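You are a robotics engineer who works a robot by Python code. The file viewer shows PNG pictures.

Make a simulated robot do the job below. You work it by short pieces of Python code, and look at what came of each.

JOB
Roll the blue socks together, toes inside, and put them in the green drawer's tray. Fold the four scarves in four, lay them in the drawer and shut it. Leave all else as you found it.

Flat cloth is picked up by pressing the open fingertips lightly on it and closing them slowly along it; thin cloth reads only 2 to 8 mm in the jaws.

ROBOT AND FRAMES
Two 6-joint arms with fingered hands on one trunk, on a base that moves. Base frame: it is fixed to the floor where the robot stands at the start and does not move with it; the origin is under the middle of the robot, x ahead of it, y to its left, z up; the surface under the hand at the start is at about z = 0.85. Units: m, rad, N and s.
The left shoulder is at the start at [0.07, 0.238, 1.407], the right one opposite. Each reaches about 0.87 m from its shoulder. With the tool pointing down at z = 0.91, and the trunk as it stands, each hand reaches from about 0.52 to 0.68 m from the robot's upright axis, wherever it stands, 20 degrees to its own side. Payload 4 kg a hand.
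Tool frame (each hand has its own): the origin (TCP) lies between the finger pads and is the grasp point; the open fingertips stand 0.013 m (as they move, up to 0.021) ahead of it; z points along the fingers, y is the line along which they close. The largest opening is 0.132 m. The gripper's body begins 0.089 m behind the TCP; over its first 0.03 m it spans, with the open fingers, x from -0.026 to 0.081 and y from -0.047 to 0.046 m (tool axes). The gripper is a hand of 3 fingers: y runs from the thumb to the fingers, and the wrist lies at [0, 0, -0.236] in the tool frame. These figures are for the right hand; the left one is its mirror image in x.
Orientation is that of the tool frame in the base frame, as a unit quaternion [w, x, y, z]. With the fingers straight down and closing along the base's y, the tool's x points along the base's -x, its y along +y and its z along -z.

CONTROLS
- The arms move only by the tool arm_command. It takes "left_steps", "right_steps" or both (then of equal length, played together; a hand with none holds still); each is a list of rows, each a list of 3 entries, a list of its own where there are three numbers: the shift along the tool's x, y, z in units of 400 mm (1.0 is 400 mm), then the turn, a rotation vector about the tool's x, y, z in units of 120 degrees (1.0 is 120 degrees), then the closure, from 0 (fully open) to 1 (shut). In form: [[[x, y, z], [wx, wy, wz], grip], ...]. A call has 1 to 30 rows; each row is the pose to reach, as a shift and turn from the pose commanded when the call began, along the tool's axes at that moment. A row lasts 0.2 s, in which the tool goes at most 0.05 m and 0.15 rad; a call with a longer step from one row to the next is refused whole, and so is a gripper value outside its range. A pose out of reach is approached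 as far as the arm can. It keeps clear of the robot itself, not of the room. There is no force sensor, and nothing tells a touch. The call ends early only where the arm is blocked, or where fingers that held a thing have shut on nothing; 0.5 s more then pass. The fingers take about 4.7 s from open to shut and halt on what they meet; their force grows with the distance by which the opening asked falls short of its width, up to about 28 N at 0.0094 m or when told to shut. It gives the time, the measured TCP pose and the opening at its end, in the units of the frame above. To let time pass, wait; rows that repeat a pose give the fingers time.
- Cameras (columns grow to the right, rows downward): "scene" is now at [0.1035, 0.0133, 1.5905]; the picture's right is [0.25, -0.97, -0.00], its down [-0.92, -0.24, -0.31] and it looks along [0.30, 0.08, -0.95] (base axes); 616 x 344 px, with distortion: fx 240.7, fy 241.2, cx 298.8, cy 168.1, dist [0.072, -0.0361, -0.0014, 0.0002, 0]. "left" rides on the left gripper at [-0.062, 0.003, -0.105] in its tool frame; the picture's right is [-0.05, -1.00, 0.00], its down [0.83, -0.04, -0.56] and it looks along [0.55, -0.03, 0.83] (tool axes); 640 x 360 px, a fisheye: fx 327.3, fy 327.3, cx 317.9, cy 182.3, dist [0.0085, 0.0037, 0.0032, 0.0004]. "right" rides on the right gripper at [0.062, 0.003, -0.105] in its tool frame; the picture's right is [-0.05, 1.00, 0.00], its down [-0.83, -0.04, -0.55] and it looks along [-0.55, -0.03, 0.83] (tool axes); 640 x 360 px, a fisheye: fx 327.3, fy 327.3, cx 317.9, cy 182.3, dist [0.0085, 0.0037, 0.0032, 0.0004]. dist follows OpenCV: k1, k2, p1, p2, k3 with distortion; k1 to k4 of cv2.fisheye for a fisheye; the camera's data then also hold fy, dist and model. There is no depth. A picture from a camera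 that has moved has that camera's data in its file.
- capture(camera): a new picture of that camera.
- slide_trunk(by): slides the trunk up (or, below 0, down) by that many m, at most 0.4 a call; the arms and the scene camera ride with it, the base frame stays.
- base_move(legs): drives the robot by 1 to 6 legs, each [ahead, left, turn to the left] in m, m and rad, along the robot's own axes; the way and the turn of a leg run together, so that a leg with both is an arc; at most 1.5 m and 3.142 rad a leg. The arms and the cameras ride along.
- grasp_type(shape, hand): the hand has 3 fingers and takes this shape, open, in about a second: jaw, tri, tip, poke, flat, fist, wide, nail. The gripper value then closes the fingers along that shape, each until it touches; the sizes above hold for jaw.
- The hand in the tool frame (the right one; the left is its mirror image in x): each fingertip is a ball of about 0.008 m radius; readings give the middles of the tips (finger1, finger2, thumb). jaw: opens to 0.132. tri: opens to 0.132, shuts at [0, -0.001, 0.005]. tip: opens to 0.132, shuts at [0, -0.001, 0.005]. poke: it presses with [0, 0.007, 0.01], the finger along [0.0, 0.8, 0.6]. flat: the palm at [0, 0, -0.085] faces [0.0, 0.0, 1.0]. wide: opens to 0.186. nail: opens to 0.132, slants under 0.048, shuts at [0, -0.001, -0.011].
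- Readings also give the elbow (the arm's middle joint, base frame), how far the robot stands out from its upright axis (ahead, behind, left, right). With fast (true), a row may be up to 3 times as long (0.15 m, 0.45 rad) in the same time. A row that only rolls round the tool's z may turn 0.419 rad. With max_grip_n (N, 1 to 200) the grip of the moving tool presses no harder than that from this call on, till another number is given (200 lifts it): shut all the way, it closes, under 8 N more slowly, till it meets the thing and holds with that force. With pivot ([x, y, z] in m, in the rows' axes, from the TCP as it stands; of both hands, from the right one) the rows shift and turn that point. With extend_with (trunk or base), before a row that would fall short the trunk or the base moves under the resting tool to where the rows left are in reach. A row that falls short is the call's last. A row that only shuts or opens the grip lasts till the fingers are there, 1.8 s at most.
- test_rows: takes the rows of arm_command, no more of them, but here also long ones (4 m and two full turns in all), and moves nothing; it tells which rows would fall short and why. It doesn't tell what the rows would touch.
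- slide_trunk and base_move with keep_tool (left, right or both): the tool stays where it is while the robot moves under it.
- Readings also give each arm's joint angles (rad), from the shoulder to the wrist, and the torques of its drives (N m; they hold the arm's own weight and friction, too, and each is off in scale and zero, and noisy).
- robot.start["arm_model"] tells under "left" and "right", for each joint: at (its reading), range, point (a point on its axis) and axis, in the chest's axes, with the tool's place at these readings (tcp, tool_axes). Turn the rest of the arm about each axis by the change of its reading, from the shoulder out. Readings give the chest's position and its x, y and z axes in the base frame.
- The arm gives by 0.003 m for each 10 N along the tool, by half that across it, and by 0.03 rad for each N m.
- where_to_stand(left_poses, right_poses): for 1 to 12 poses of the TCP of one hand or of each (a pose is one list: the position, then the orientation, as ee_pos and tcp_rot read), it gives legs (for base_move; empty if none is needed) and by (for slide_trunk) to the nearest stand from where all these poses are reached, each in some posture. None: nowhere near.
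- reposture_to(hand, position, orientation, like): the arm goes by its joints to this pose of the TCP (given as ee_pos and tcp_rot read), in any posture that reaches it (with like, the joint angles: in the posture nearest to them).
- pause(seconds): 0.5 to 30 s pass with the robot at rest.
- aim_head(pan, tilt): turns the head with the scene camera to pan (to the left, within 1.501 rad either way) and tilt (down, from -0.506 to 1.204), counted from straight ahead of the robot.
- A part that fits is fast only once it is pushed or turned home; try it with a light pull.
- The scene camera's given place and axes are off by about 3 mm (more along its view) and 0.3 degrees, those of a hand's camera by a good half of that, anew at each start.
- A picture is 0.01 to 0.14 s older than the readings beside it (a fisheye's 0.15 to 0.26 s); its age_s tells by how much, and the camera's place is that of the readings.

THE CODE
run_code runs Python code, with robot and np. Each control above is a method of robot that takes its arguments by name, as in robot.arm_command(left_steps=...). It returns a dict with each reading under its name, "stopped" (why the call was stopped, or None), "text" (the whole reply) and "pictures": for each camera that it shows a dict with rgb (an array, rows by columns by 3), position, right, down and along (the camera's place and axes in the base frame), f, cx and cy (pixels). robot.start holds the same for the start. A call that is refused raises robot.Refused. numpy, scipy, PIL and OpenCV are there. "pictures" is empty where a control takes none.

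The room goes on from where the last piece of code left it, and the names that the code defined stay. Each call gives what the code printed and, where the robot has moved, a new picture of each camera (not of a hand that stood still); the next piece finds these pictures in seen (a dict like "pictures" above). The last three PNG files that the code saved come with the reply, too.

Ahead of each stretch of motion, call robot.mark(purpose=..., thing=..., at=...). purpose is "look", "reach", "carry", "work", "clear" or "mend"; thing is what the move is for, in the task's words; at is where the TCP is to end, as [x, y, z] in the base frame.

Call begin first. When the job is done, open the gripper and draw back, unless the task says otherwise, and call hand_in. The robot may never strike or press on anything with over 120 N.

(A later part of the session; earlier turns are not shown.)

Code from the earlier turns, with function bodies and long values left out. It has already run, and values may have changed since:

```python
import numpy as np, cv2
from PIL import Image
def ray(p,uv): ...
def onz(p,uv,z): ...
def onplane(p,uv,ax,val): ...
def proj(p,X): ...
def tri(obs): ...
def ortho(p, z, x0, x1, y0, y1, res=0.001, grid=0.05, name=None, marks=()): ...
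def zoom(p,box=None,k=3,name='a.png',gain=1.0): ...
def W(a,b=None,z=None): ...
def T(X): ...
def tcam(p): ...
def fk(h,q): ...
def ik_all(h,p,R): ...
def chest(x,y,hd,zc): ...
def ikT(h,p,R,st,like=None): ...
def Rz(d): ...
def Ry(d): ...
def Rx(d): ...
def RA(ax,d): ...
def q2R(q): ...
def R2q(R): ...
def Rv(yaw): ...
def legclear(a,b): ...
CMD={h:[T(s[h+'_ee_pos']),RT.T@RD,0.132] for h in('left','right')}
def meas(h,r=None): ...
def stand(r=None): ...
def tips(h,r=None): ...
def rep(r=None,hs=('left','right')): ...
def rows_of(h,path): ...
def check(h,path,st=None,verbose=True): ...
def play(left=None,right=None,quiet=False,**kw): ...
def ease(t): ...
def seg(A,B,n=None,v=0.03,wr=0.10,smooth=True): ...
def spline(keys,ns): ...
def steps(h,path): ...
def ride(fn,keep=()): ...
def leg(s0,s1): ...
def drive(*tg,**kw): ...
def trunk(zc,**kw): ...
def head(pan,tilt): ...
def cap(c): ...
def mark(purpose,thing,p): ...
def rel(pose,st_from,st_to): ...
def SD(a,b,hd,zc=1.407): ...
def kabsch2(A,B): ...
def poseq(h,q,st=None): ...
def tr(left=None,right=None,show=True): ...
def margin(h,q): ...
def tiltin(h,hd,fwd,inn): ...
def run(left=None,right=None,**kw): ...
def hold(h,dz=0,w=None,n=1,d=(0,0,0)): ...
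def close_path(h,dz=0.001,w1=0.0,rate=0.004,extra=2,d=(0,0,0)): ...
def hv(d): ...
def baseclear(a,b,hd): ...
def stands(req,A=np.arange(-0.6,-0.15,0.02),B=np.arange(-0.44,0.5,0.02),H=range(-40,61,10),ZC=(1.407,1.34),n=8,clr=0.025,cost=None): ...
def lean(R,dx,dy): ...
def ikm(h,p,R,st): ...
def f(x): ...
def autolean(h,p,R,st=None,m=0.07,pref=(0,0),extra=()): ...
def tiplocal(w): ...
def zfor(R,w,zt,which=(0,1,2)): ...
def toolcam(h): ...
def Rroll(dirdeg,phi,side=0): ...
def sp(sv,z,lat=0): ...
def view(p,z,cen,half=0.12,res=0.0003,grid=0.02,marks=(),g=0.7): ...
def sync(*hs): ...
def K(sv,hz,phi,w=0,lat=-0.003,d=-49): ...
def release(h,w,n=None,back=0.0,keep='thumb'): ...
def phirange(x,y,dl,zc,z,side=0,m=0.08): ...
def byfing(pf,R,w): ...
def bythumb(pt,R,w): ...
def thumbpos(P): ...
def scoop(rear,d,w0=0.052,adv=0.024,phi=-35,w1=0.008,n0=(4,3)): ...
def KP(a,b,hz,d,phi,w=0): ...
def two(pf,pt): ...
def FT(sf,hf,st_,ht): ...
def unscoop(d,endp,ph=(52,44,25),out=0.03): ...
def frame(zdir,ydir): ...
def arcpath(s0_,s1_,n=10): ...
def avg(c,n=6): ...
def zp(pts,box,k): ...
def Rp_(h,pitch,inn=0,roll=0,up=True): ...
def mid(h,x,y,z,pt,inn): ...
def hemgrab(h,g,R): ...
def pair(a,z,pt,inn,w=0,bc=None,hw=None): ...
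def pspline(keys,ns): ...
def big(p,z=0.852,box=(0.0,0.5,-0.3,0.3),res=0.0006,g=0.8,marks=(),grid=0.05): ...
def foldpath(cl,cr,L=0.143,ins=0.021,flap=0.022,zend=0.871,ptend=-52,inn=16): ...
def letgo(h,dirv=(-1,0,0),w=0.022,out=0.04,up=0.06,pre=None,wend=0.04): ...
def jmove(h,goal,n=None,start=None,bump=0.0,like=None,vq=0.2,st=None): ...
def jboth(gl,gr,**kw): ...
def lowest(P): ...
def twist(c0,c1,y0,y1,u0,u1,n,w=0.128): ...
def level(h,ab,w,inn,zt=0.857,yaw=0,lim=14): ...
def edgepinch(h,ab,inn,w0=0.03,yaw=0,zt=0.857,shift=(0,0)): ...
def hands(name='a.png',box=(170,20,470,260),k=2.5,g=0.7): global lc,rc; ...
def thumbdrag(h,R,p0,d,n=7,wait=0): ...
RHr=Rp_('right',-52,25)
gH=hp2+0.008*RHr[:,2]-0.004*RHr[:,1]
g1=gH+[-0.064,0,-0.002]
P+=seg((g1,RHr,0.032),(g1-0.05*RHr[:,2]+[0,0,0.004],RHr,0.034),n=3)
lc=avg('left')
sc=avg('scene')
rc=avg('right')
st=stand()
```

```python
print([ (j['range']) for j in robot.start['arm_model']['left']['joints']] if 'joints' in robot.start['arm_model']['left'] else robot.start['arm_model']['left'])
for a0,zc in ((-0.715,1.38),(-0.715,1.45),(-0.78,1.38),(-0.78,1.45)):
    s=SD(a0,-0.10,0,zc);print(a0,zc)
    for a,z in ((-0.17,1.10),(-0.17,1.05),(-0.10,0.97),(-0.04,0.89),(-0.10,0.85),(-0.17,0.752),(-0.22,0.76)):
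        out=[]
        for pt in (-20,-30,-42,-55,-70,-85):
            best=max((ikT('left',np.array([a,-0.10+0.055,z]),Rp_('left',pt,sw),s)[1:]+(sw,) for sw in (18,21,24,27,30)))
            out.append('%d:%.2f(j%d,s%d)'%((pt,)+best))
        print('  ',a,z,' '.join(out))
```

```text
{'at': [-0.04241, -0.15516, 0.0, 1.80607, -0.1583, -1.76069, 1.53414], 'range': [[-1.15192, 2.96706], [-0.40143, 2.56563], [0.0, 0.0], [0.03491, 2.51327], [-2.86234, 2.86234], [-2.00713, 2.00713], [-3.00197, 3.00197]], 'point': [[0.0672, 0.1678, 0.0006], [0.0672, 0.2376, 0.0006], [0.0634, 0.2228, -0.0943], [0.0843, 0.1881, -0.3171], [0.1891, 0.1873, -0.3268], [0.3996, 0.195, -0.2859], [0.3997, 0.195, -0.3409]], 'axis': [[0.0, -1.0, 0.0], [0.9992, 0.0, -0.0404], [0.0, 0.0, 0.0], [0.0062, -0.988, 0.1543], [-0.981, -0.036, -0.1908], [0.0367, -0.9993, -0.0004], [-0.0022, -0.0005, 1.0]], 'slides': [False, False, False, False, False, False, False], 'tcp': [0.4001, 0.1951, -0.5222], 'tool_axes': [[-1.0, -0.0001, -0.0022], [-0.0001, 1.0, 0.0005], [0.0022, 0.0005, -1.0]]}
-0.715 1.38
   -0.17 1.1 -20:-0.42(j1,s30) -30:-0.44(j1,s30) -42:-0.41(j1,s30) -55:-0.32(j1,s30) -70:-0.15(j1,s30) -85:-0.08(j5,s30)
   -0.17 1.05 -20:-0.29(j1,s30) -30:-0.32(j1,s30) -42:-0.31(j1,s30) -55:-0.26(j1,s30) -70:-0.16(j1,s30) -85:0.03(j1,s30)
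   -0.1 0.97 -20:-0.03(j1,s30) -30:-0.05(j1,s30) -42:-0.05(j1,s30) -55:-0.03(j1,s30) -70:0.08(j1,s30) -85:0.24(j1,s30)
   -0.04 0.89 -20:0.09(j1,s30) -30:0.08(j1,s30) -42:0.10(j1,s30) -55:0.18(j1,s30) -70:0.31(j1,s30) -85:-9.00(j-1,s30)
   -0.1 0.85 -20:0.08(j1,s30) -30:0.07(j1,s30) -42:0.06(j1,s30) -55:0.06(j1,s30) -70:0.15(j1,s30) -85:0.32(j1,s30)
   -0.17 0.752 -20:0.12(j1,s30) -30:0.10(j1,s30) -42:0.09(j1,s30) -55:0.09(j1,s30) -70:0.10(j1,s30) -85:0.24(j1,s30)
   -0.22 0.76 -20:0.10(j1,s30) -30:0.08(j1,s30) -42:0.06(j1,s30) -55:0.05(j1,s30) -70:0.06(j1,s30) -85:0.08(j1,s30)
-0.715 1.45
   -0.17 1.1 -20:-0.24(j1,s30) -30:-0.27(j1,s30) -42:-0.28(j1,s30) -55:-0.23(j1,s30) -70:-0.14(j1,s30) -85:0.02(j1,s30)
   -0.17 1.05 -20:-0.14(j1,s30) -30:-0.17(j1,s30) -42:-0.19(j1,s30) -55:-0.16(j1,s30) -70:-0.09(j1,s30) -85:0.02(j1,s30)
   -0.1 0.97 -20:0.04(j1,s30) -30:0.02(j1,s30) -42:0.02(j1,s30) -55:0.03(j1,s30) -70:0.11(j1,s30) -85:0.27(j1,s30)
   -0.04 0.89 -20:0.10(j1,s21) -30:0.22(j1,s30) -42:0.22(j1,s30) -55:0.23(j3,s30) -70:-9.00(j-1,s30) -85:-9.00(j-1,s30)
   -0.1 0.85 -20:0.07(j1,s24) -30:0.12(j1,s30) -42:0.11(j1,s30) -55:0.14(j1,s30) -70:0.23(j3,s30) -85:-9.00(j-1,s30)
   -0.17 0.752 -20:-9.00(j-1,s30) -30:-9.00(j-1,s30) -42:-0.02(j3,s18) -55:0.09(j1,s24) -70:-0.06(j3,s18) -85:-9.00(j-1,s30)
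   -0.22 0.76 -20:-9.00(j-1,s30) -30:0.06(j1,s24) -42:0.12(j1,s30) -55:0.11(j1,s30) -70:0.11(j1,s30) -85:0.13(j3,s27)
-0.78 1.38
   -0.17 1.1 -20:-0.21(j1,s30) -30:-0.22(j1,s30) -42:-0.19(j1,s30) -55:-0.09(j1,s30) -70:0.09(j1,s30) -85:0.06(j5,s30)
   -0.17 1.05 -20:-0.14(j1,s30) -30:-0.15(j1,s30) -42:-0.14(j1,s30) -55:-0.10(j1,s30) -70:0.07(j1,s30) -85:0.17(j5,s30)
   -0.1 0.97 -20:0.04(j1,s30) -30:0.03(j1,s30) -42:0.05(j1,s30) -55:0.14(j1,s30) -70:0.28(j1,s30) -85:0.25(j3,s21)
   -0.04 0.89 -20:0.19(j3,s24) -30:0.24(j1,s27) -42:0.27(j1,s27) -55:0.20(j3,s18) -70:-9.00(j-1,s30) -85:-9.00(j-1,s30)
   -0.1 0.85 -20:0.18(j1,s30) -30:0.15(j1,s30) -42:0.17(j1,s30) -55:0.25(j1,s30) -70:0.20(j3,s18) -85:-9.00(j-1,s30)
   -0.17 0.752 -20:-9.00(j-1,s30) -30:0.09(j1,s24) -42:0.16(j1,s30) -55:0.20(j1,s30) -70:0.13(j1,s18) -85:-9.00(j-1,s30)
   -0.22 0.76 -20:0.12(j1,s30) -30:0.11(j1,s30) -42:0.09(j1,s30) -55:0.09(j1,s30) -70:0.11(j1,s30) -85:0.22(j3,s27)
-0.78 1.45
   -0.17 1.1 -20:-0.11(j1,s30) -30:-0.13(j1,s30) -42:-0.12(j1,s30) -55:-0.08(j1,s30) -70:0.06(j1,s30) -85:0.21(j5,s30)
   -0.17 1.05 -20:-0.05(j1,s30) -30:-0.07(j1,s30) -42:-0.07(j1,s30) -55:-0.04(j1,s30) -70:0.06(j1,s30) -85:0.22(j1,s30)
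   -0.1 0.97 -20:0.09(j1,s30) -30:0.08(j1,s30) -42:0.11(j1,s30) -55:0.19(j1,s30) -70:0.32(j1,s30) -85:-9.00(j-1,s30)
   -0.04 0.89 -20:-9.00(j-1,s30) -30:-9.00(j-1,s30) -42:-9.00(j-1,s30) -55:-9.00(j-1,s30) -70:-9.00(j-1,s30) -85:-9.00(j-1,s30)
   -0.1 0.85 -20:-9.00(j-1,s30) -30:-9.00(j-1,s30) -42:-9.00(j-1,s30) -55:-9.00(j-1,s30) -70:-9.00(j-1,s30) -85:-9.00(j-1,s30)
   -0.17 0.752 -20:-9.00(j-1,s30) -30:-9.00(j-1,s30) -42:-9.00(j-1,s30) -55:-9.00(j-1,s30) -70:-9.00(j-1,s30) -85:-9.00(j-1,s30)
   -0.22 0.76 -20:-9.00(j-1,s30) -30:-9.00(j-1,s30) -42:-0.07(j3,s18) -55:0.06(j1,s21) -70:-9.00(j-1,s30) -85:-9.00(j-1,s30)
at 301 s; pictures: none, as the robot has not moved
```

```python
def minswing(h,p,pt,s,m=0.06):
    for sw in range(12,52):
        q,mm,j=ikT(h,np.array(p),Rp_(h,pt,sw),s)
        if mm>=m: return sw
    return None
st=stand()
print('lift',[(a,z,pt,minswing('left',(a,0.127,z),pt,st),minswing('right',(a,0.005,z),pt,st)) for a,z,pt in ((0.005,0.86,-42),(0,0.95,-42),(-0.02,1.05,-42),(-0.06,1.12,-45),(-0.08,1.12,-55),(-0.08,1.12,-65))])
for a0,zc in ((-0.75,1.38),(-0.78,1.38),(-0.80,1.36),(-0.82,1.34)):
  for b0 in (-0.088,-0.075):
    s=SD(a0,b0,0,zc);print(a0,b0,zc,[(minswing('left',(a,-0.027,z),pt,s),minswing('right',(a,-0.149,z),pt,s)) for a,z,pt in ((-0.215,1.06,-60),(-0.165,1.025,-58),(-0.025,0.885,-48),(-0.07,0.875,-52),(-0.125,0.825,-60),(-0.162,0.752,-65),(-0.20,0.755,-70))])
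```

```text
lift [(0.005, 0.86, -42, 17, 13), (0, 0.95, -42, 26, 21), (-0.02, 1.05, -42, 31, 26), (-0.06, 1.12, -45, 35, 29), (-0.08, 1.12, -55, 34, 28), (-0.08, 1.12, -65, 29, 23)]
-0.75 -0.088 1.38 [(38, 38), (36, 36), (15, 15), (22, 22), (25, 25), (23, 23), (27, 27)]
-0.75 -0.075 1.38 [(42, 35), (39, 32), (17, 12), (25, 20), (28, 23), (25, 20), (30, 23)]
-0.78 -0.088 1.38 [(37, 37), (33, 33), (12, 12), (16, 16), (19, 19), (15, 15), (22, 22)]
-0.78 -0.075 1.38 [(41, 34), (37, 30), (None, 12), (18, 13), (22, 17), (16, 13), (24, 20)]
-0.8 -0.088 1.36 [(36, 36), (31, 31), (None, None), (12, 12), (17, 17), (12, 12), (20, 20)]
-0.8 -0.075 1.36 [(39, 32), (34, 28), (None, None), (14, 12), (19, 14), (14, 12), (22, 18)]
-0.82 -0.088 1.34 [(33, 33), (28, 28), (None, None), (12, 12), (13, 13), (12, 12), (18, 18)]
-0.82 -0.075 1.34 [(36, 30), (31, 25), (None, None), (12, 12), (16, 12), (12, 12), (20, 15)]
at 301 s; pictures: none, as the robot has not moved
```

```python
RG={h:Rp_(h,-42,24) for h in CMD};BG={'left':0.127,'right':0.006}
def tk(h,a,z,w,db=0): return bythumb([a,BG[h]+db,z],RG[h],w)
KL=[CMD['left'],tk('left',-0.045,0.838,0.042,0.016),tk('left',-0.009,0.828,0.042)]
PL=spline(KL,[7,4])
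KR=[CMD['right'],(np.array([-0.375,-0.062,0.885]),RHr,0.036),(np.array([-0.27,-0.06,0.905]),Rp_('right',-48,25),0.04),(np.array([-0.13,-0.035,0.885]),RG['right'],0.042),tk('right',-0.045,0.836,0.042,-0.016),tk('right',-0.009,0.828,0.042)]
PRr=spline(KR,[4,3,4,4,4])
PL=[CMD['left']]*(len(PRr)-len(PL))+PL
print(steps('left',PL),steps('right',PRr));check('left',PL);check('right',PRr)
mark('reach','red scarf',PRr[-1][0])
run(PL,PRr)
hands()
```

```text
(np.float64(0.0135), np.float64(0.075)) (np.float64(0.0428), np.float64(0.027))
 check left rows 19 worst margin,joint,row (0.087, 1, 11) max jump 0.15 q end [ 0.67 -0.15  0.    0.48  0.72 -0.42 -0.71]
 check right rows 19 worst margin,joint,row (0.149, 1, 13) max jump 0.16 q end [ 0.64 -0.11  0.    0.54  0.74 -0.46 -0.71]
t 306.0 stopped None stand -0.715 0.077 0.1 z1.380
  left p [0.0069 0.1283 0.852 ] err mm [-0.7 -0.3  0. ] rot err [-0.2  0.  -0.2] w 0.0391 tipz [0.8733 0.8666 0.8268] 
     q [0.627, -0.15, 0.0, 0.562, 0.679, -0.45, -0.663] tq [11.57, -2.89, 0.49, 6.81, 0.43, 0.48, -0.02]
  right p [0.0075 0.0049 0.8524] err mm [-0.2  0.5  0.4] rot err [-0.3  0.1  0.3] w 0.0412 tipz [0.8731 0.8666 0.8276] 
     q [0.607, -0.115, 0.0, 0.611, 0.693, -0.492, -0.665] tq [15.27, -1.98, 0.15, 6.09, 0.46, 0.35, -0.01]
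at 306 s; pictures: scene, right, left, a.png
```

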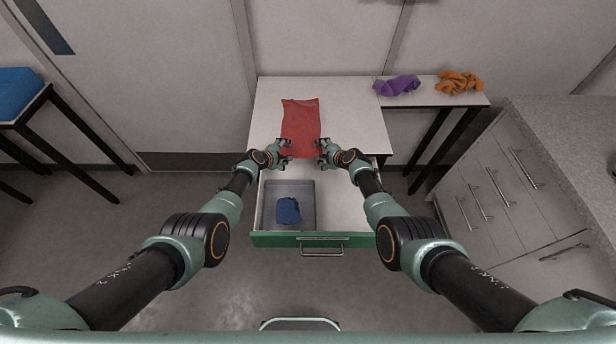

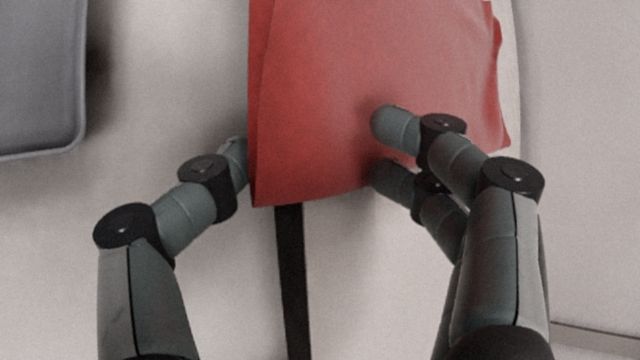

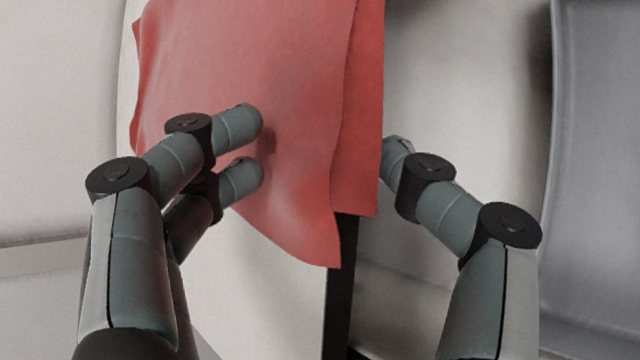

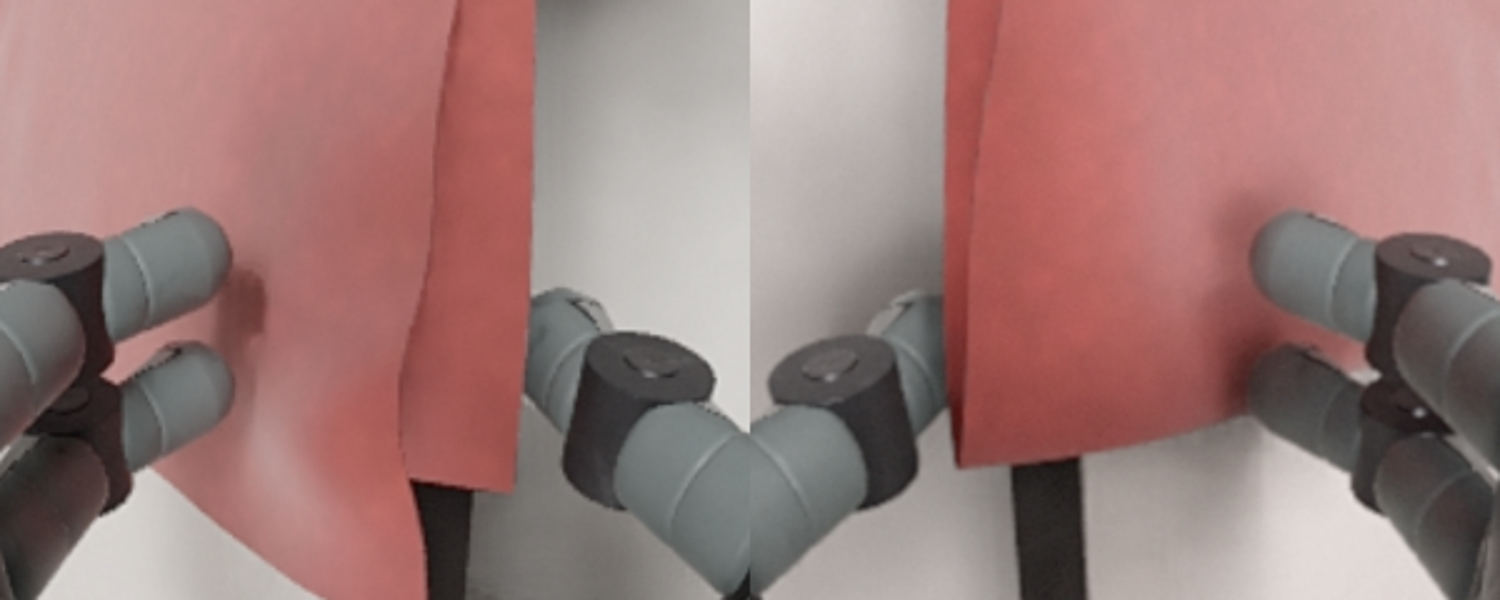

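```python
PL=spline([CMD['left'],tk('left',-0.008,0.8255,0.038),tk('left',-0.0075,0.8375,0.022),tk('left',-0.007,0.849,0.015),tk('left',-0.002,0.858,0.015),tk('left',0.008,0.860,0.015)],[1,4,2,2,2])
PRr=spline([CMD['right'],tk('right',-0.008,0.832,0.038),tk('right',-0.0075,0.843,0.024),tk('right',-0.007,0.851,0.017),tk('right',-0.002,0.858,0.015),tk('right',0.005,0.860,0.015)],[1,4,2,2,2])
run(PL,PRr)
hands()
```

```text
t 309.4 stopped None stand -0.718 0.077 0.1 z1.380
  left p [0.0161 0.1288 0.8745] err mm [0.4 0.1 0.5] rot err [-0.  -0.1 -0.3] w 0.0151 tipz [0.8852 0.8791 0.8594] 
     q [0.637, -0.152, 0.0, 0.616, 0.599, -0.503, -0.572] tq [11.16, -1.88, 0.27, 7.76, 0.25, 0.53, 0.04]
  right p [0.005  0.0049 0.8724] err mm [-7.6  0.5 -1.6] rot err [-0.1  1.   0. ] w 0.016 tipz [0.8835 0.8779 0.8555] 
     q [0.565, -0.12, 0.0, 0.752, 0.569, -0.583, -0.522] tq [21.48, -1.23, 0.06, 9.66, 0.47, 2.98, -0.2]
at 310 s; pictures: scene, right, left, a.png
```

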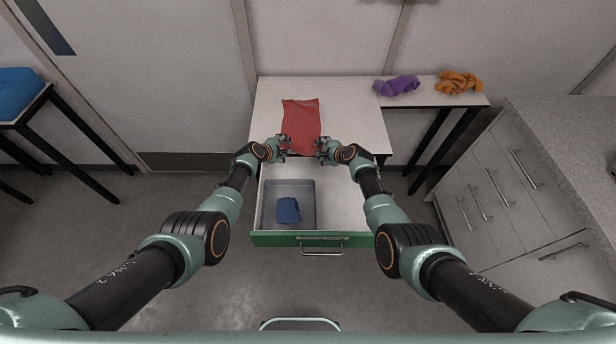

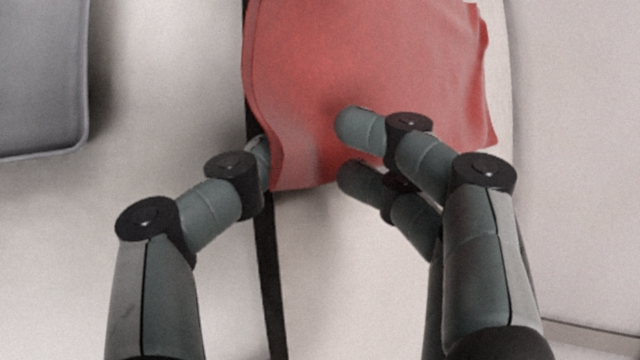

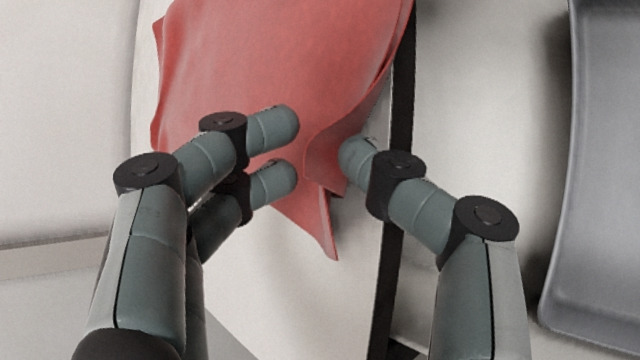

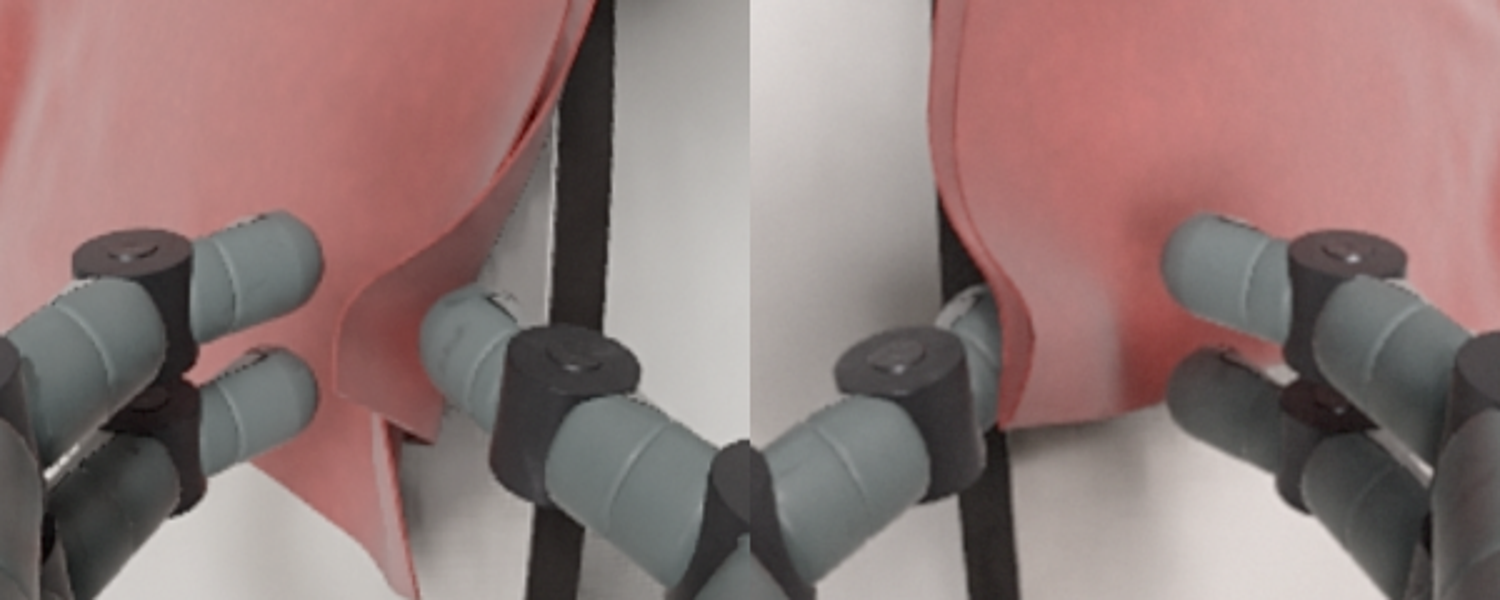

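```python
sc=avg('scene')
A=view(lc,0.854,(0.03,0.13),half=0.06,res=0.00015,grid=0.01);B=view(rc,0.854,(0.03,0.02),half=0.06,res=0.00015,grid=0.01)
Image.fromarray(np.hstack([A,B])).save('a.png')
zoom(lc,(260,60,440,280),5,'b.png',1.4)
print(lc['position'],rc['position']);print(tips('left'),tips('right'))
```

```text
[-0.0715  0.1158  0.9584] [-0.0811  0.0185  0.9573]
[[0.0261 0.1155 0.8852]
 [0.0331 0.1381 0.8791]
 [0.007  0.1274 0.8594]] [[ 0.0148  0.0183  0.8835]
 [ 0.0231 -0.0043  0.8779]
 [-0.0047  0.0073  0.8555]]
at 310 s; pictures: a.png, b.png
```

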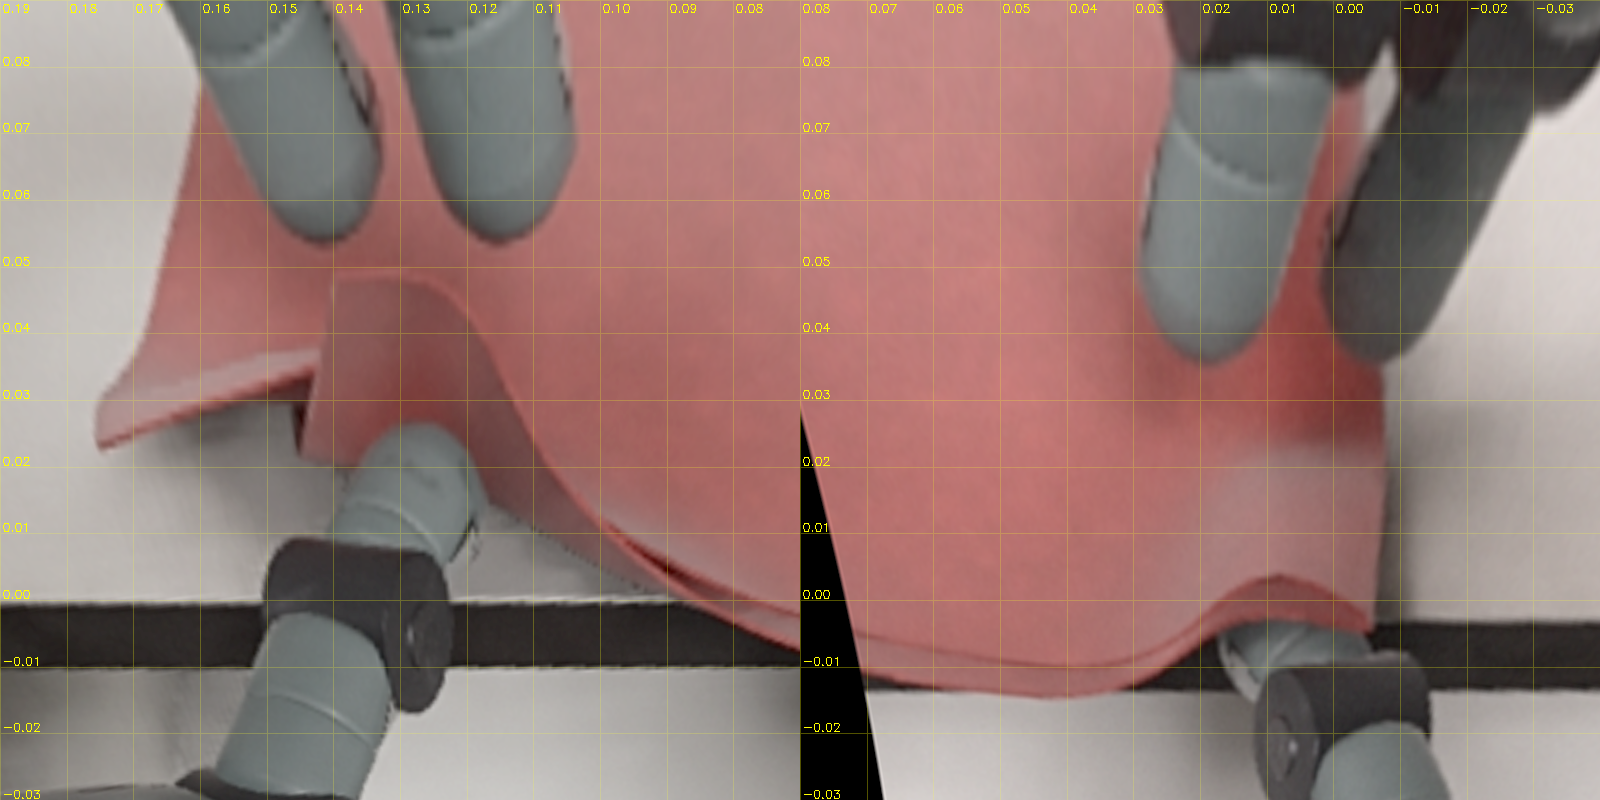

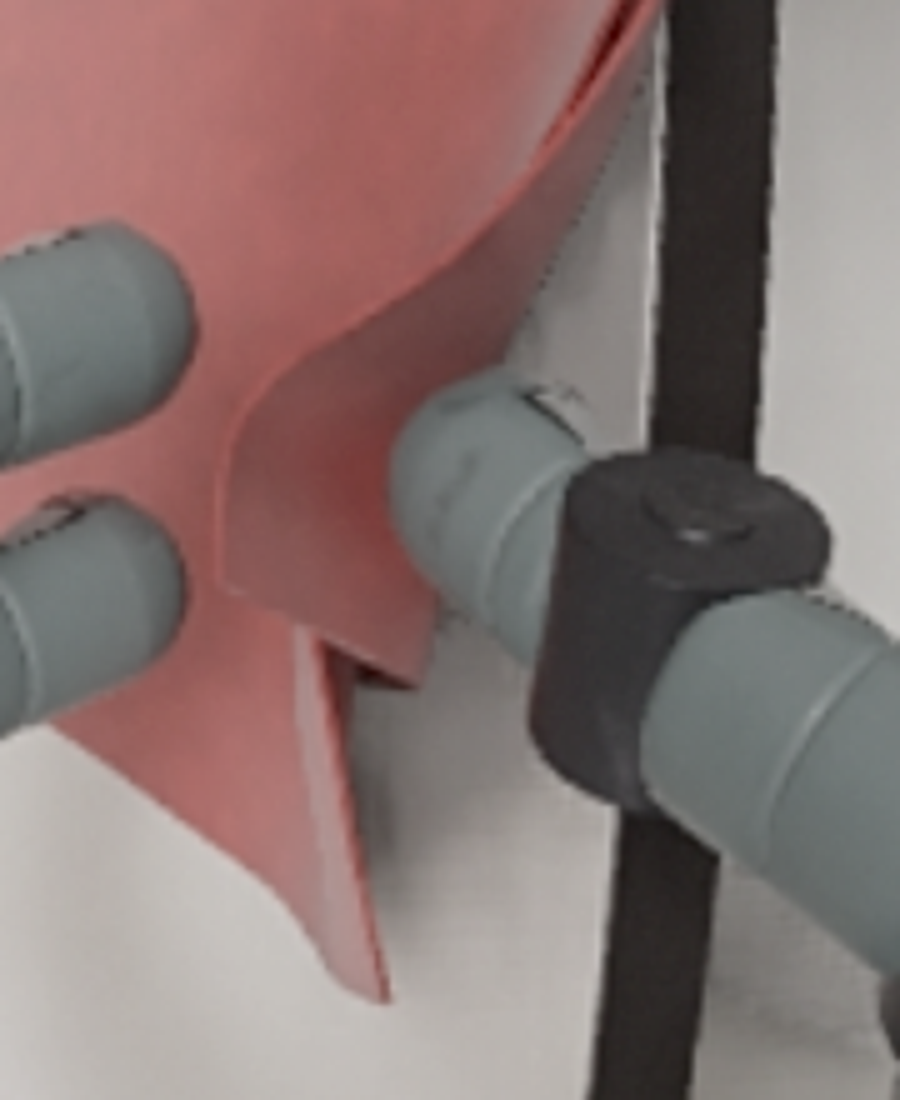

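```python
for s in (stand(),SD(-0.68,0.077,0,1.38),SD(-0.66,0.077,0,1.38),SD(-0.718,0.077,0,1.31)):
  print(np.round(s,3))
  for pt in (-50,-55,-60,-65,-70,-75,-80):
    print('  ',pt,[(sw,round(ikT('left',bythumb([0.008,0.127,0.859],Rp_('left',pt,sw),0.02)[0],Rp_('left',pt,sw),s)[1],2),round(ikT('right',bythumb([-0.005,0.006,0.856],Rp_('right',pt,sw),0.02)[0],Rp_('right',pt,sw),s)[1],2)) for sw in (12,16,20,24)])
```

```text
[-0.718  0.077  0.001  1.38 ]
   -50 [(12, np.float64(0.1), np.float64(0.1)), (16, np.float64(0.16), np.float64(0.16)), (20, np.float64(0.17), np.float64(0.22)), (24, np.float64(0.08), np.float64(0.29))]
   -55 [(12, np.float64(-0.05), np.float64(0.15)), (16, -9, np.float64(0.21)), (20, -9, np.float64(0.26)), (24, -9, np.float64(0.19))]
   -60 [(12, -9, np.float64(0.11)), (16, -9, np.float64(0.09)), (20, -9, np.float64(0.01)), (24, -9, -9)]
   -65 [(12, -9, -9), (16, -9, -9), (20, -9, -9), (24, -9, -9)]
   -70 [(12, -9, -9), (16, -9, -9), (20, -9, -9), (24, -9, -9)]
   -75 [(12, -9, -9), (16, -9, -9), (20, -9, -9), (24, -9, -9)]
   -80 [(12, -9, -9), (16, -9, -9), (20, -9, -9), (24, -9, -9)]
[-0.68   0.077  0.     1.38 ]
   -50 [(12, np.float64(-0.08), np.float64(-0.06)), (16, np.float64(-0.01), np.float64(0.01)), (20, np.float64(0.06), np.float64(0.08)), (24, np.float64(0.13), np.float64(0.15))]
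   -55 [(12, np.float64(-0.02), np.float64(-0.01)), (16, np.float64(0.04), np.float64(0.06)), (20, np.float64(0.11), np.float64(0.13)), (24, np.float64(0.17), np.float64(0.2))]
   -60 [(12, np.float64(0.04), np.float64(0.05)), (16, np.float64(0.1), np.float64(0.11)), (20, np.float64(0.16), np.float64(0.18)), (24, np.float64(0.23), np.float64(0.25))]
   -65 [(12, np.float64(0.12), np.float64(0.12)), (16, np.float64(0.18), np.float64(0.17)), (20, np.float64(0.22), np.float64(0.24)), (24, np.float64(0.17), np.float64(0.3))]
   -70 [(12, -9, np.float64(0.2)), (16, -9, np.float64(0.24)), (20, -9, np.float64(0.22)), (24, -9, np.float64(0.15))]
   -75 [(12, -9, -9), (16, -9, -9), (20, -9, -9), (24, -9, -9)]
   -80 [(12, -9, -9), (16, -9, -9), (20, -9, -9), (24, -9, -9)]
[-0.66   0.077  0.     1.38 ]
   -50 [(12, np.float64(-0.16), np.float64(-0.14)), (16, np.float64(-0.09), np.float64(-0.06)), (20, np.float64(-0.02), np.float64(0.01)), (24, np.float64(0.05), np.float64(0.09))]
   -55 [(12, np.float64(-0.11), np.float64(-0.09)), (16, np.float64(-0.04), np.float64(-0.02)), (20, np.float64(0.03), np.float64(0.06)), (24, np.float64(0.1), np.float64(0.13))]
   -60 [(12, np.float64(-0.05), np.float64(-0.03)), (16, np.float64(0.02), np.float64(0.04)), (20, np.float64(0.08), np.float64(0.11)), (24, np.float64(0.15), np.float64(0.18))]
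   -65 [(12, np.float64(0.02), np.float64(0.03)), (16, np.float64(0.08), np.float64(0.1)), (20, np.float64(0.14), np.float64(0.16)), (24, np.float64(0.21), np.float64(0.23))]
   -70 [(12, np.float64(0.11), np.float64(0.1)), (16, np.float64(0.16), np.float64(0.16)), (20, np.float64(0.22), np.float64(0.22)), (24, np.float64(0.25), np.float64(0.29))]
   -75 [(12, -9, np.float64(0.19)), (16, -9, np.float64(0.24)), (20, -9, np.float64(0.26)), (24, -9, np.float64(0.22))]
   -80 [(12, -9, -9), (16, -9, -9), (20, -9, -9), (24, -9, -9)]
[-0.718  0.077  0.     1.31 ]
   -50 [(12, np.float64(-0.01), np.float64(0.0)), (16, np.float64(0.05), np.float64(0.07)), (20, np.float64(0.12), np.float64(0.14)), (24, np.float64(0.19), np.float64(0.22))]
   -55 [(12, np.float64(0.05), np.float64(0.06)), (16, np.float64(0.11), np.float64(0.12)), (20, np.float64(0.17), np.float64(0.19)), (24, np.float64(0.24), np.float64(0.26))]
   -60 [(12, np.float64(0.12), np.float64(0.12)), (16, np.float64(0.17), np.float64(0.18)), (20, np.float64(0.23), np.float64(0.25)), (24, np.float64(0.3), np.float64(0.31))]
   -65 [(12, np.float64(0.17), np.float64(0.19)), (16, np.float64(0.18), np.float64(0.25)), (20, np.float64(0.16), np.float64(0.31)), (24, np.float64(0.1), np.float64(0.35))]
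   -70 [(12, -9, np.float64(0.15)), (16, -9, np.float64(0.16)), (20, -9, np.float64(0.13)), (24, -9, np.float64(0.06))]
   -75 [(12, -9, -9), (16, -9, -9), (20, -9, -9), (24, -9, -9)]
   -80 [(12, -9, -9), (16, -9, -9), (20, -9, -9), (24, -9, -9)]
at 310 s; pictures: none, as the robot has not moved
```

```python
def fk_(h,ta,fz,w):
    "thumb at a=ta, lower finger centre at height fz"
    P=tk(h,ta,0.85,w); lo=(P[0]+tiplocal(w)@P[1].T)[:2,2].min()
    return (P[0]+[0,0,fz-lo],P[1],w)
mark('mend','red scarf',tk('left',-0.006,0.853,0)[0])
PL=spline([CMD['left'],tk('left',0.0,0.860,0.026),tk('left',-0.010,0.856,0.040),tk('left',-0.010,0.835,0.046),fk_('left',-0.009,0.859,0.046)],[2,3,2,3])
PRr=spline([CMD['right'],tk('right',-0.006,0.857,0.02),tk('right',-0.010,0.852,0.028),tk('right',-0.010,0.840,0.033),fk_('right',-0.009,0.859,0.033)],[2,3,2,3])
run(PL,PRr)
hands()
```

```text
t 312.0 stopped None stand -0.714 0.077 0.1 z1.380
  left p [0.0122 0.128  0.841 ] err mm [ 3.2 -0.6 -1.3] rot err [-0.1 -0.2 -0.1] w 0.0465 tipz [0.8635 0.8594 0.8148] 
     q [0.759, -0.143, 0.0, 0.278, 0.97, -0.342, -0.955] tq [11.03, -1.19, 0.47, 5.77, 0.16, 0.27, 0.0]
  right p [0.0045 0.0051 0.847 ] err mm [-0.2  0.8 -0.1] rot err [-0.  -0.1 -0.1] w 0.0328 tipz [0.8659 0.8584 0.8264] 
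     q [0.597, -0.117, 0.0, 0.604, 0.714, -0.473, -0.684] tq [14.73, -2.0, 0.14, 6.69, 0.37, 0.43, -0.02]
at 312 s; pictures: scene, right, left, a.png
```

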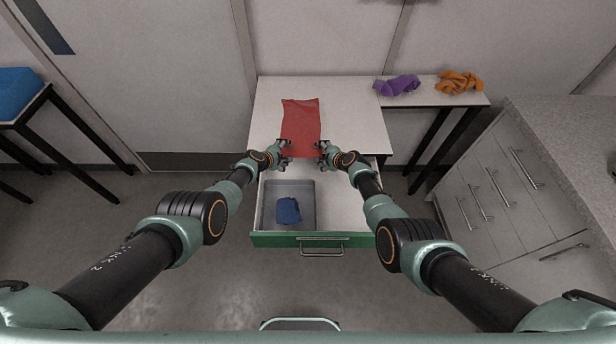

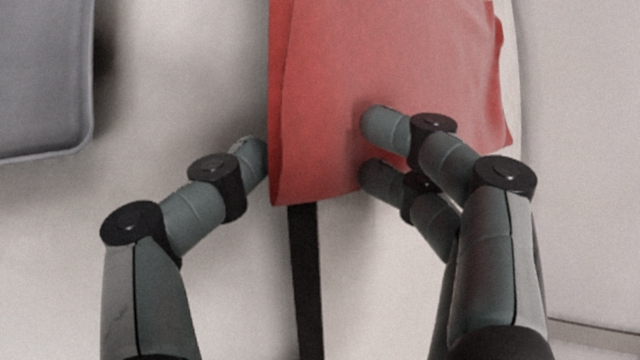

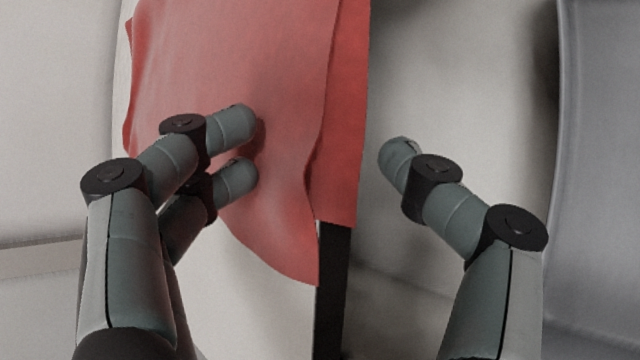

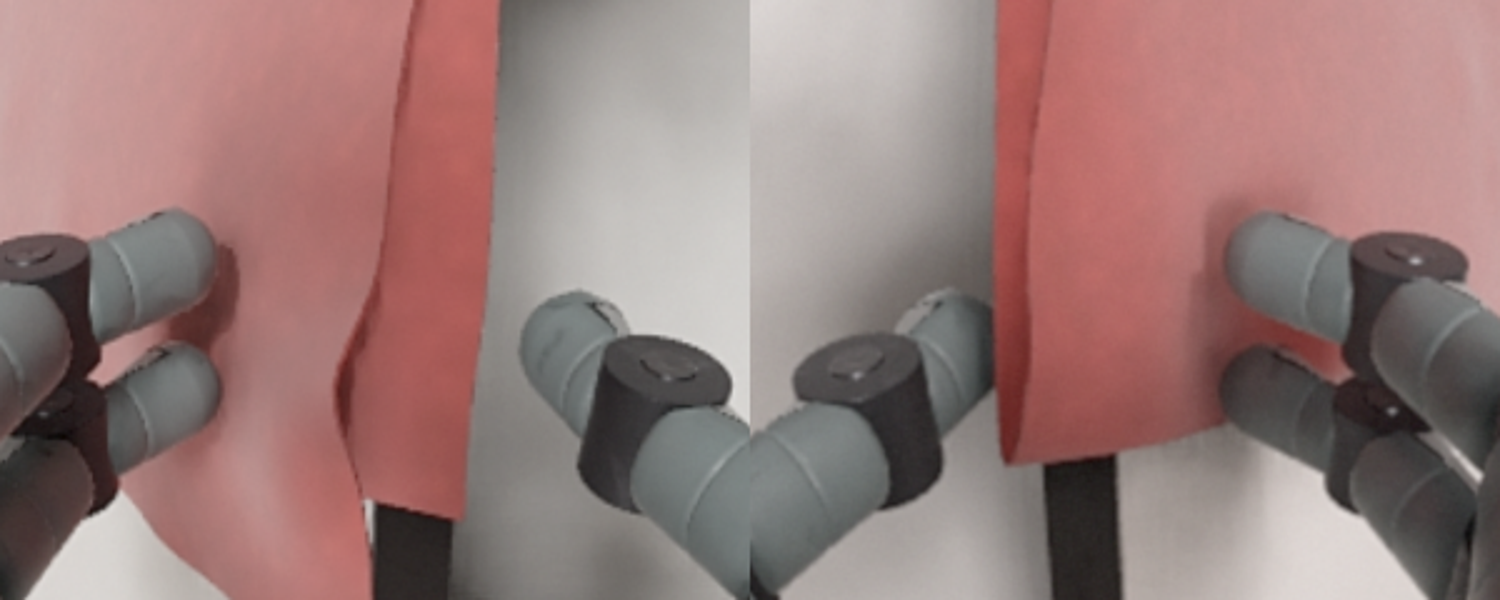

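```python
PL=[fk_('left',-0.010,0.8565,w) for w in np.linspace(0.046,0.014,9)]
PRr=[fk_('right',-0.010,0.8565,w) for w in np.linspace(0.033,0.014,9)]
run(PL,PRr)
hands()
```

```text
t 314.3 stopped None stand -0.716 0.077 0.1 z1.380
  left p [-0.0019  0.1285  0.8521] err mm [ 0.8 -0.2  0.4] rot err [-0.1 -0.2 -0.3] w 0.0144 tipz [0.8595 0.858  0.8461] 
     q [0.576, -0.154, 0.0, 0.648, 0.634, -0.48, -0.621] tq [9.97, -1.27, 0.35, 6.02, -0.11, 0.56, 0.06]
  right p [-0.0035  0.0048  0.8534] err mm [-0.8  0.5  1.7] rot err [-0.1 -0.3 -0.1] w 0.0125 tipz [0.8622 0.8577 0.8447] 
     q [0.538, -0.12, 0.0, 0.721, 0.641, -0.517, -0.613] tq [13.49, -2.26, 0.13, 5.14, 0.32, 0.22, -0.02]
at 315 s; pictures: scene, right, left, a.png
```

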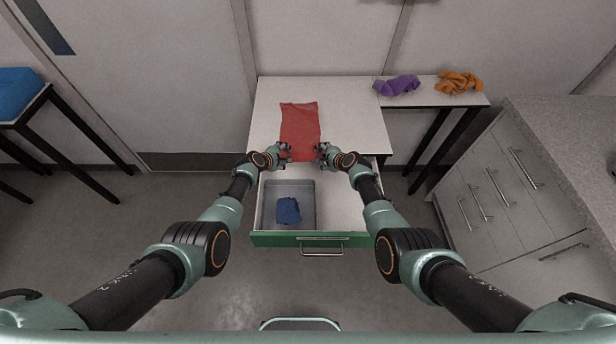

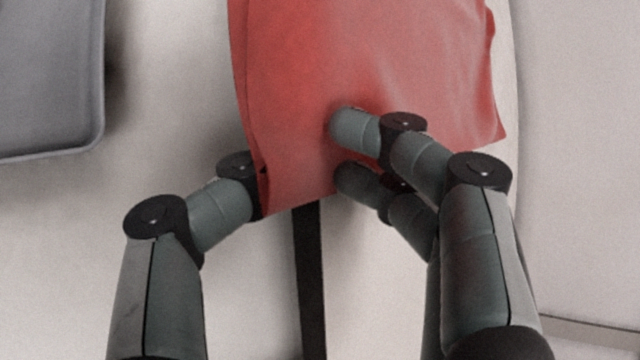

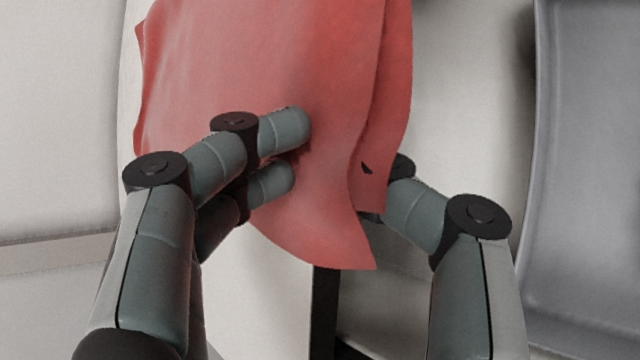

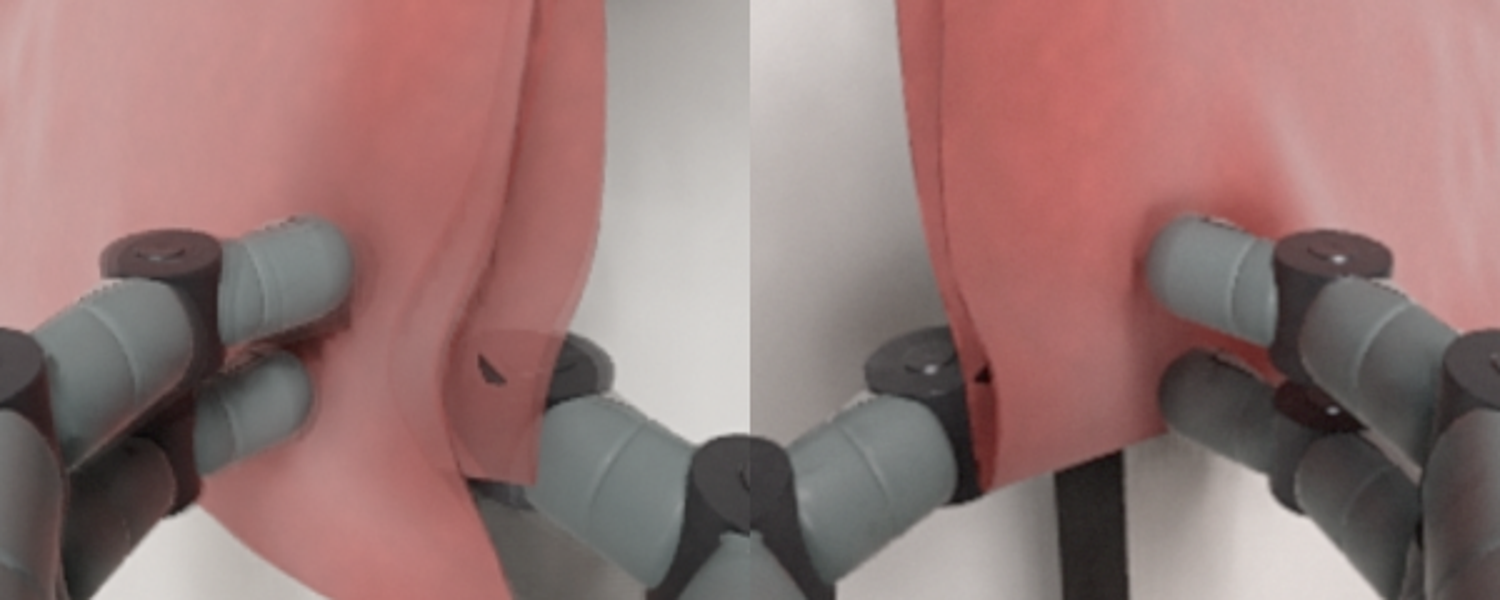

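```python
PL=spline([CMD['left'],tk('left',-0.008,0.849,0.0)],[4]);PRr=spline([CMD['right'],tk('right',-0.008,0.849,0.0)],[4])
PL+=[PL[-1]]*2;PRr+=[PRr[-1]]*2
mark('reach','red scarf',PL[-1][0])
run(PL,PRr)
BC=(CMD['left'][0][1]+CMD['right'][0][1])/2;HW=(CMD['left'][0][1]-CMD['right'][0][1])/2;print(BC,HW)
mark('work','red scarf',[-0.08,BC,1.12])
A,B=pspline([pair(-0.004,0.90,-44,26)],[3])
run(A,B)
hands()
```

```text
t 316.9 stopped None stand -0.716 0.077 0.1 z1.380
  left p [-0.0042  0.1283  0.8574] err mm [ 1.2 -0.3  0. ] rot err [-0.1 -0.2 -0.3] w 0.0048 tipz [0.8636 0.8591 0.8512] 
     q [0.543, -0.157, 0.0, 0.719, 0.585, -0.511, -0.574] tq [9.39, -1.65, 0.33, 6.01, 0.06, 0.28, 0.04]
  right p [-0.0063  0.0047  0.8593] err mm [-1.   0.3  1.9] rot err [-0.1 -0.2 -0. ] w 0.005 tipz [0.8657 0.8599 0.8565] 
     q [0.508, -0.122, 0.0, 0.792, 0.597, -0.552, -0.567] tq [12.49, -1.78, 0.2, 4.88, 0.16, 0.13, 0.03]
0.0665 0.0621269465723032
t 318.6 stopped None stand -0.715 0.077 0.1 z1.380
  left p [-0.0045  0.1289  0.9006] err mm [-0.5  0.3  0.6] rot err [0.1 0.  0.1] w 0.002 tipz [0.9056 0.8996 0.896 ] 
     q [0.497, -0.159, 0.0, 0.951, 0.471, -0.717, -0.415] tq [10.55, -3.12, 0.52, 8.0, 0.38, 0.6, 0.04]
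  right p [-0.0045  0.0051  0.9006] err mm [-0.5  0.7  0.6] rot err [-0.1 -0.2 -0.1] w 0.002 tipz [0.9073 0.899  0.8958] 
     q [0.485, -0.119, 0.0, 0.977, 0.515, -0.737, -0.438] tq [14.05, -1.96, 0.17, 6.78, 0.42, 0.54, -0.02]
at 319 s; pictures: scene, right, left, a.png
```

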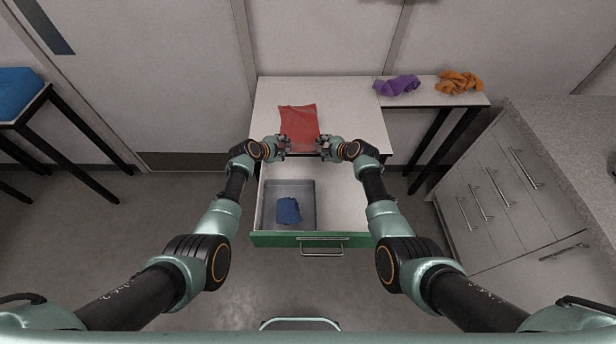

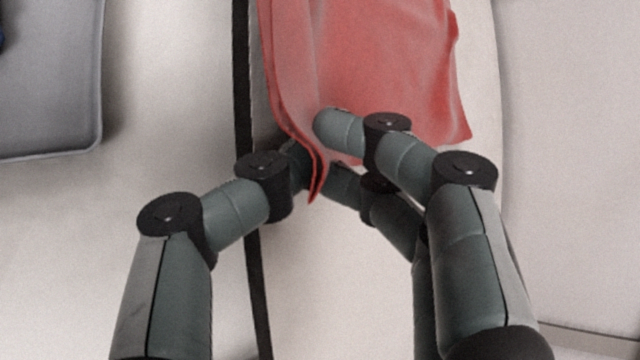

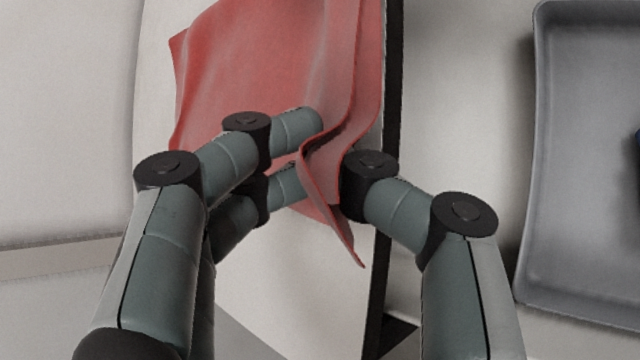

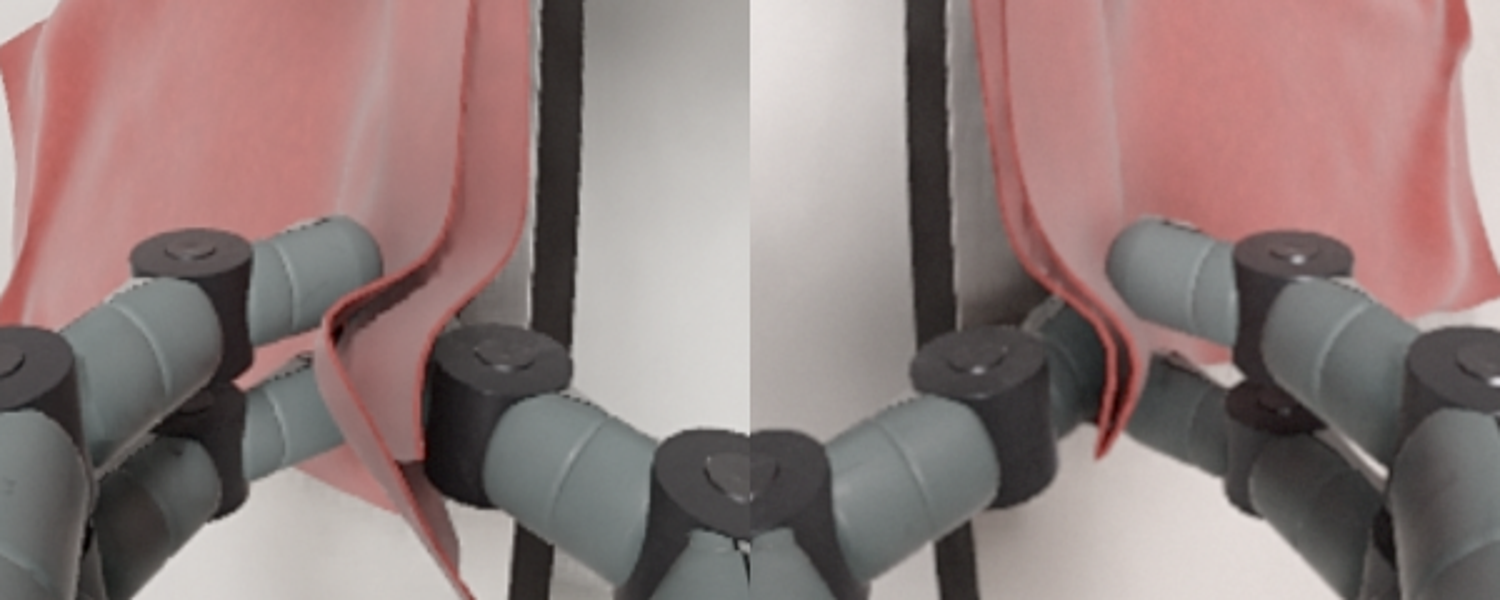

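```python
def pair2(a,z,pt,sl,sr,bc=None,hw=None,w=0):
    bc=BC if bc is None else bc;hw=HW if hw is None else hw
    return (np.array([a,bc+hw,z]),Rp_('left',pt,sl),w),(np.array([a,bc-hw,z]),Rp_('right',pt,sr),w)
A,B=pspline([pair2(-0.008,1.0,-48,31,27),pair2(-0.03,1.09,-55,32,28),pair2(-0.07,1.13,-62,32,28)],[4,4,4])
check('left',A);check('right',B)
run(A,B)
hands('a.png',(100,0,540,360),1.6)
```

```text
check left rows 12 worst margin,joint,row (0.126, 1, 0) max jump 0.10 q end [ 0.63 -0.18  0.    1.58  0.39 -1.7   0.08]
 check right rows 12 worst margin,joint,row (0.177, 1, 2) max jump 0.10 q end [ 0.63 -0.16  0.    1.61  0.34 -1.73  0.08]
t 321.7 stopped None stand -0.714 0.077 0.1 z1.380
  left p [-0.0702  0.1286  1.1303] err mm [-0.2 -0.   0.3] rot err [ 0.1 -0.1 -0.2] w 0.002 tipz [1.1353 1.1249 1.1268] 
     q [0.627, -0.182, 0.0, 1.595, 0.384, -1.71, 0.075] tq [11.11, -1.76, 0.52, 6.54, 0.57, 0.54, -0.04]
  right p [-0.0711  0.005   1.1306] err mm [-1.1  0.6  0.6] rot err [-0.1 -0.1  0. ] w 0.0013 tipz [1.1361 1.1243 1.1267] 
     q [0.623, -0.164, 0.0, 1.632, 0.328, -1.744, 0.082] tq [15.26, -1.8, 0.26, 5.49, 0.42, 0.49, -0.04]
at 324 s; pictures: scene, right, left, a.png
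```

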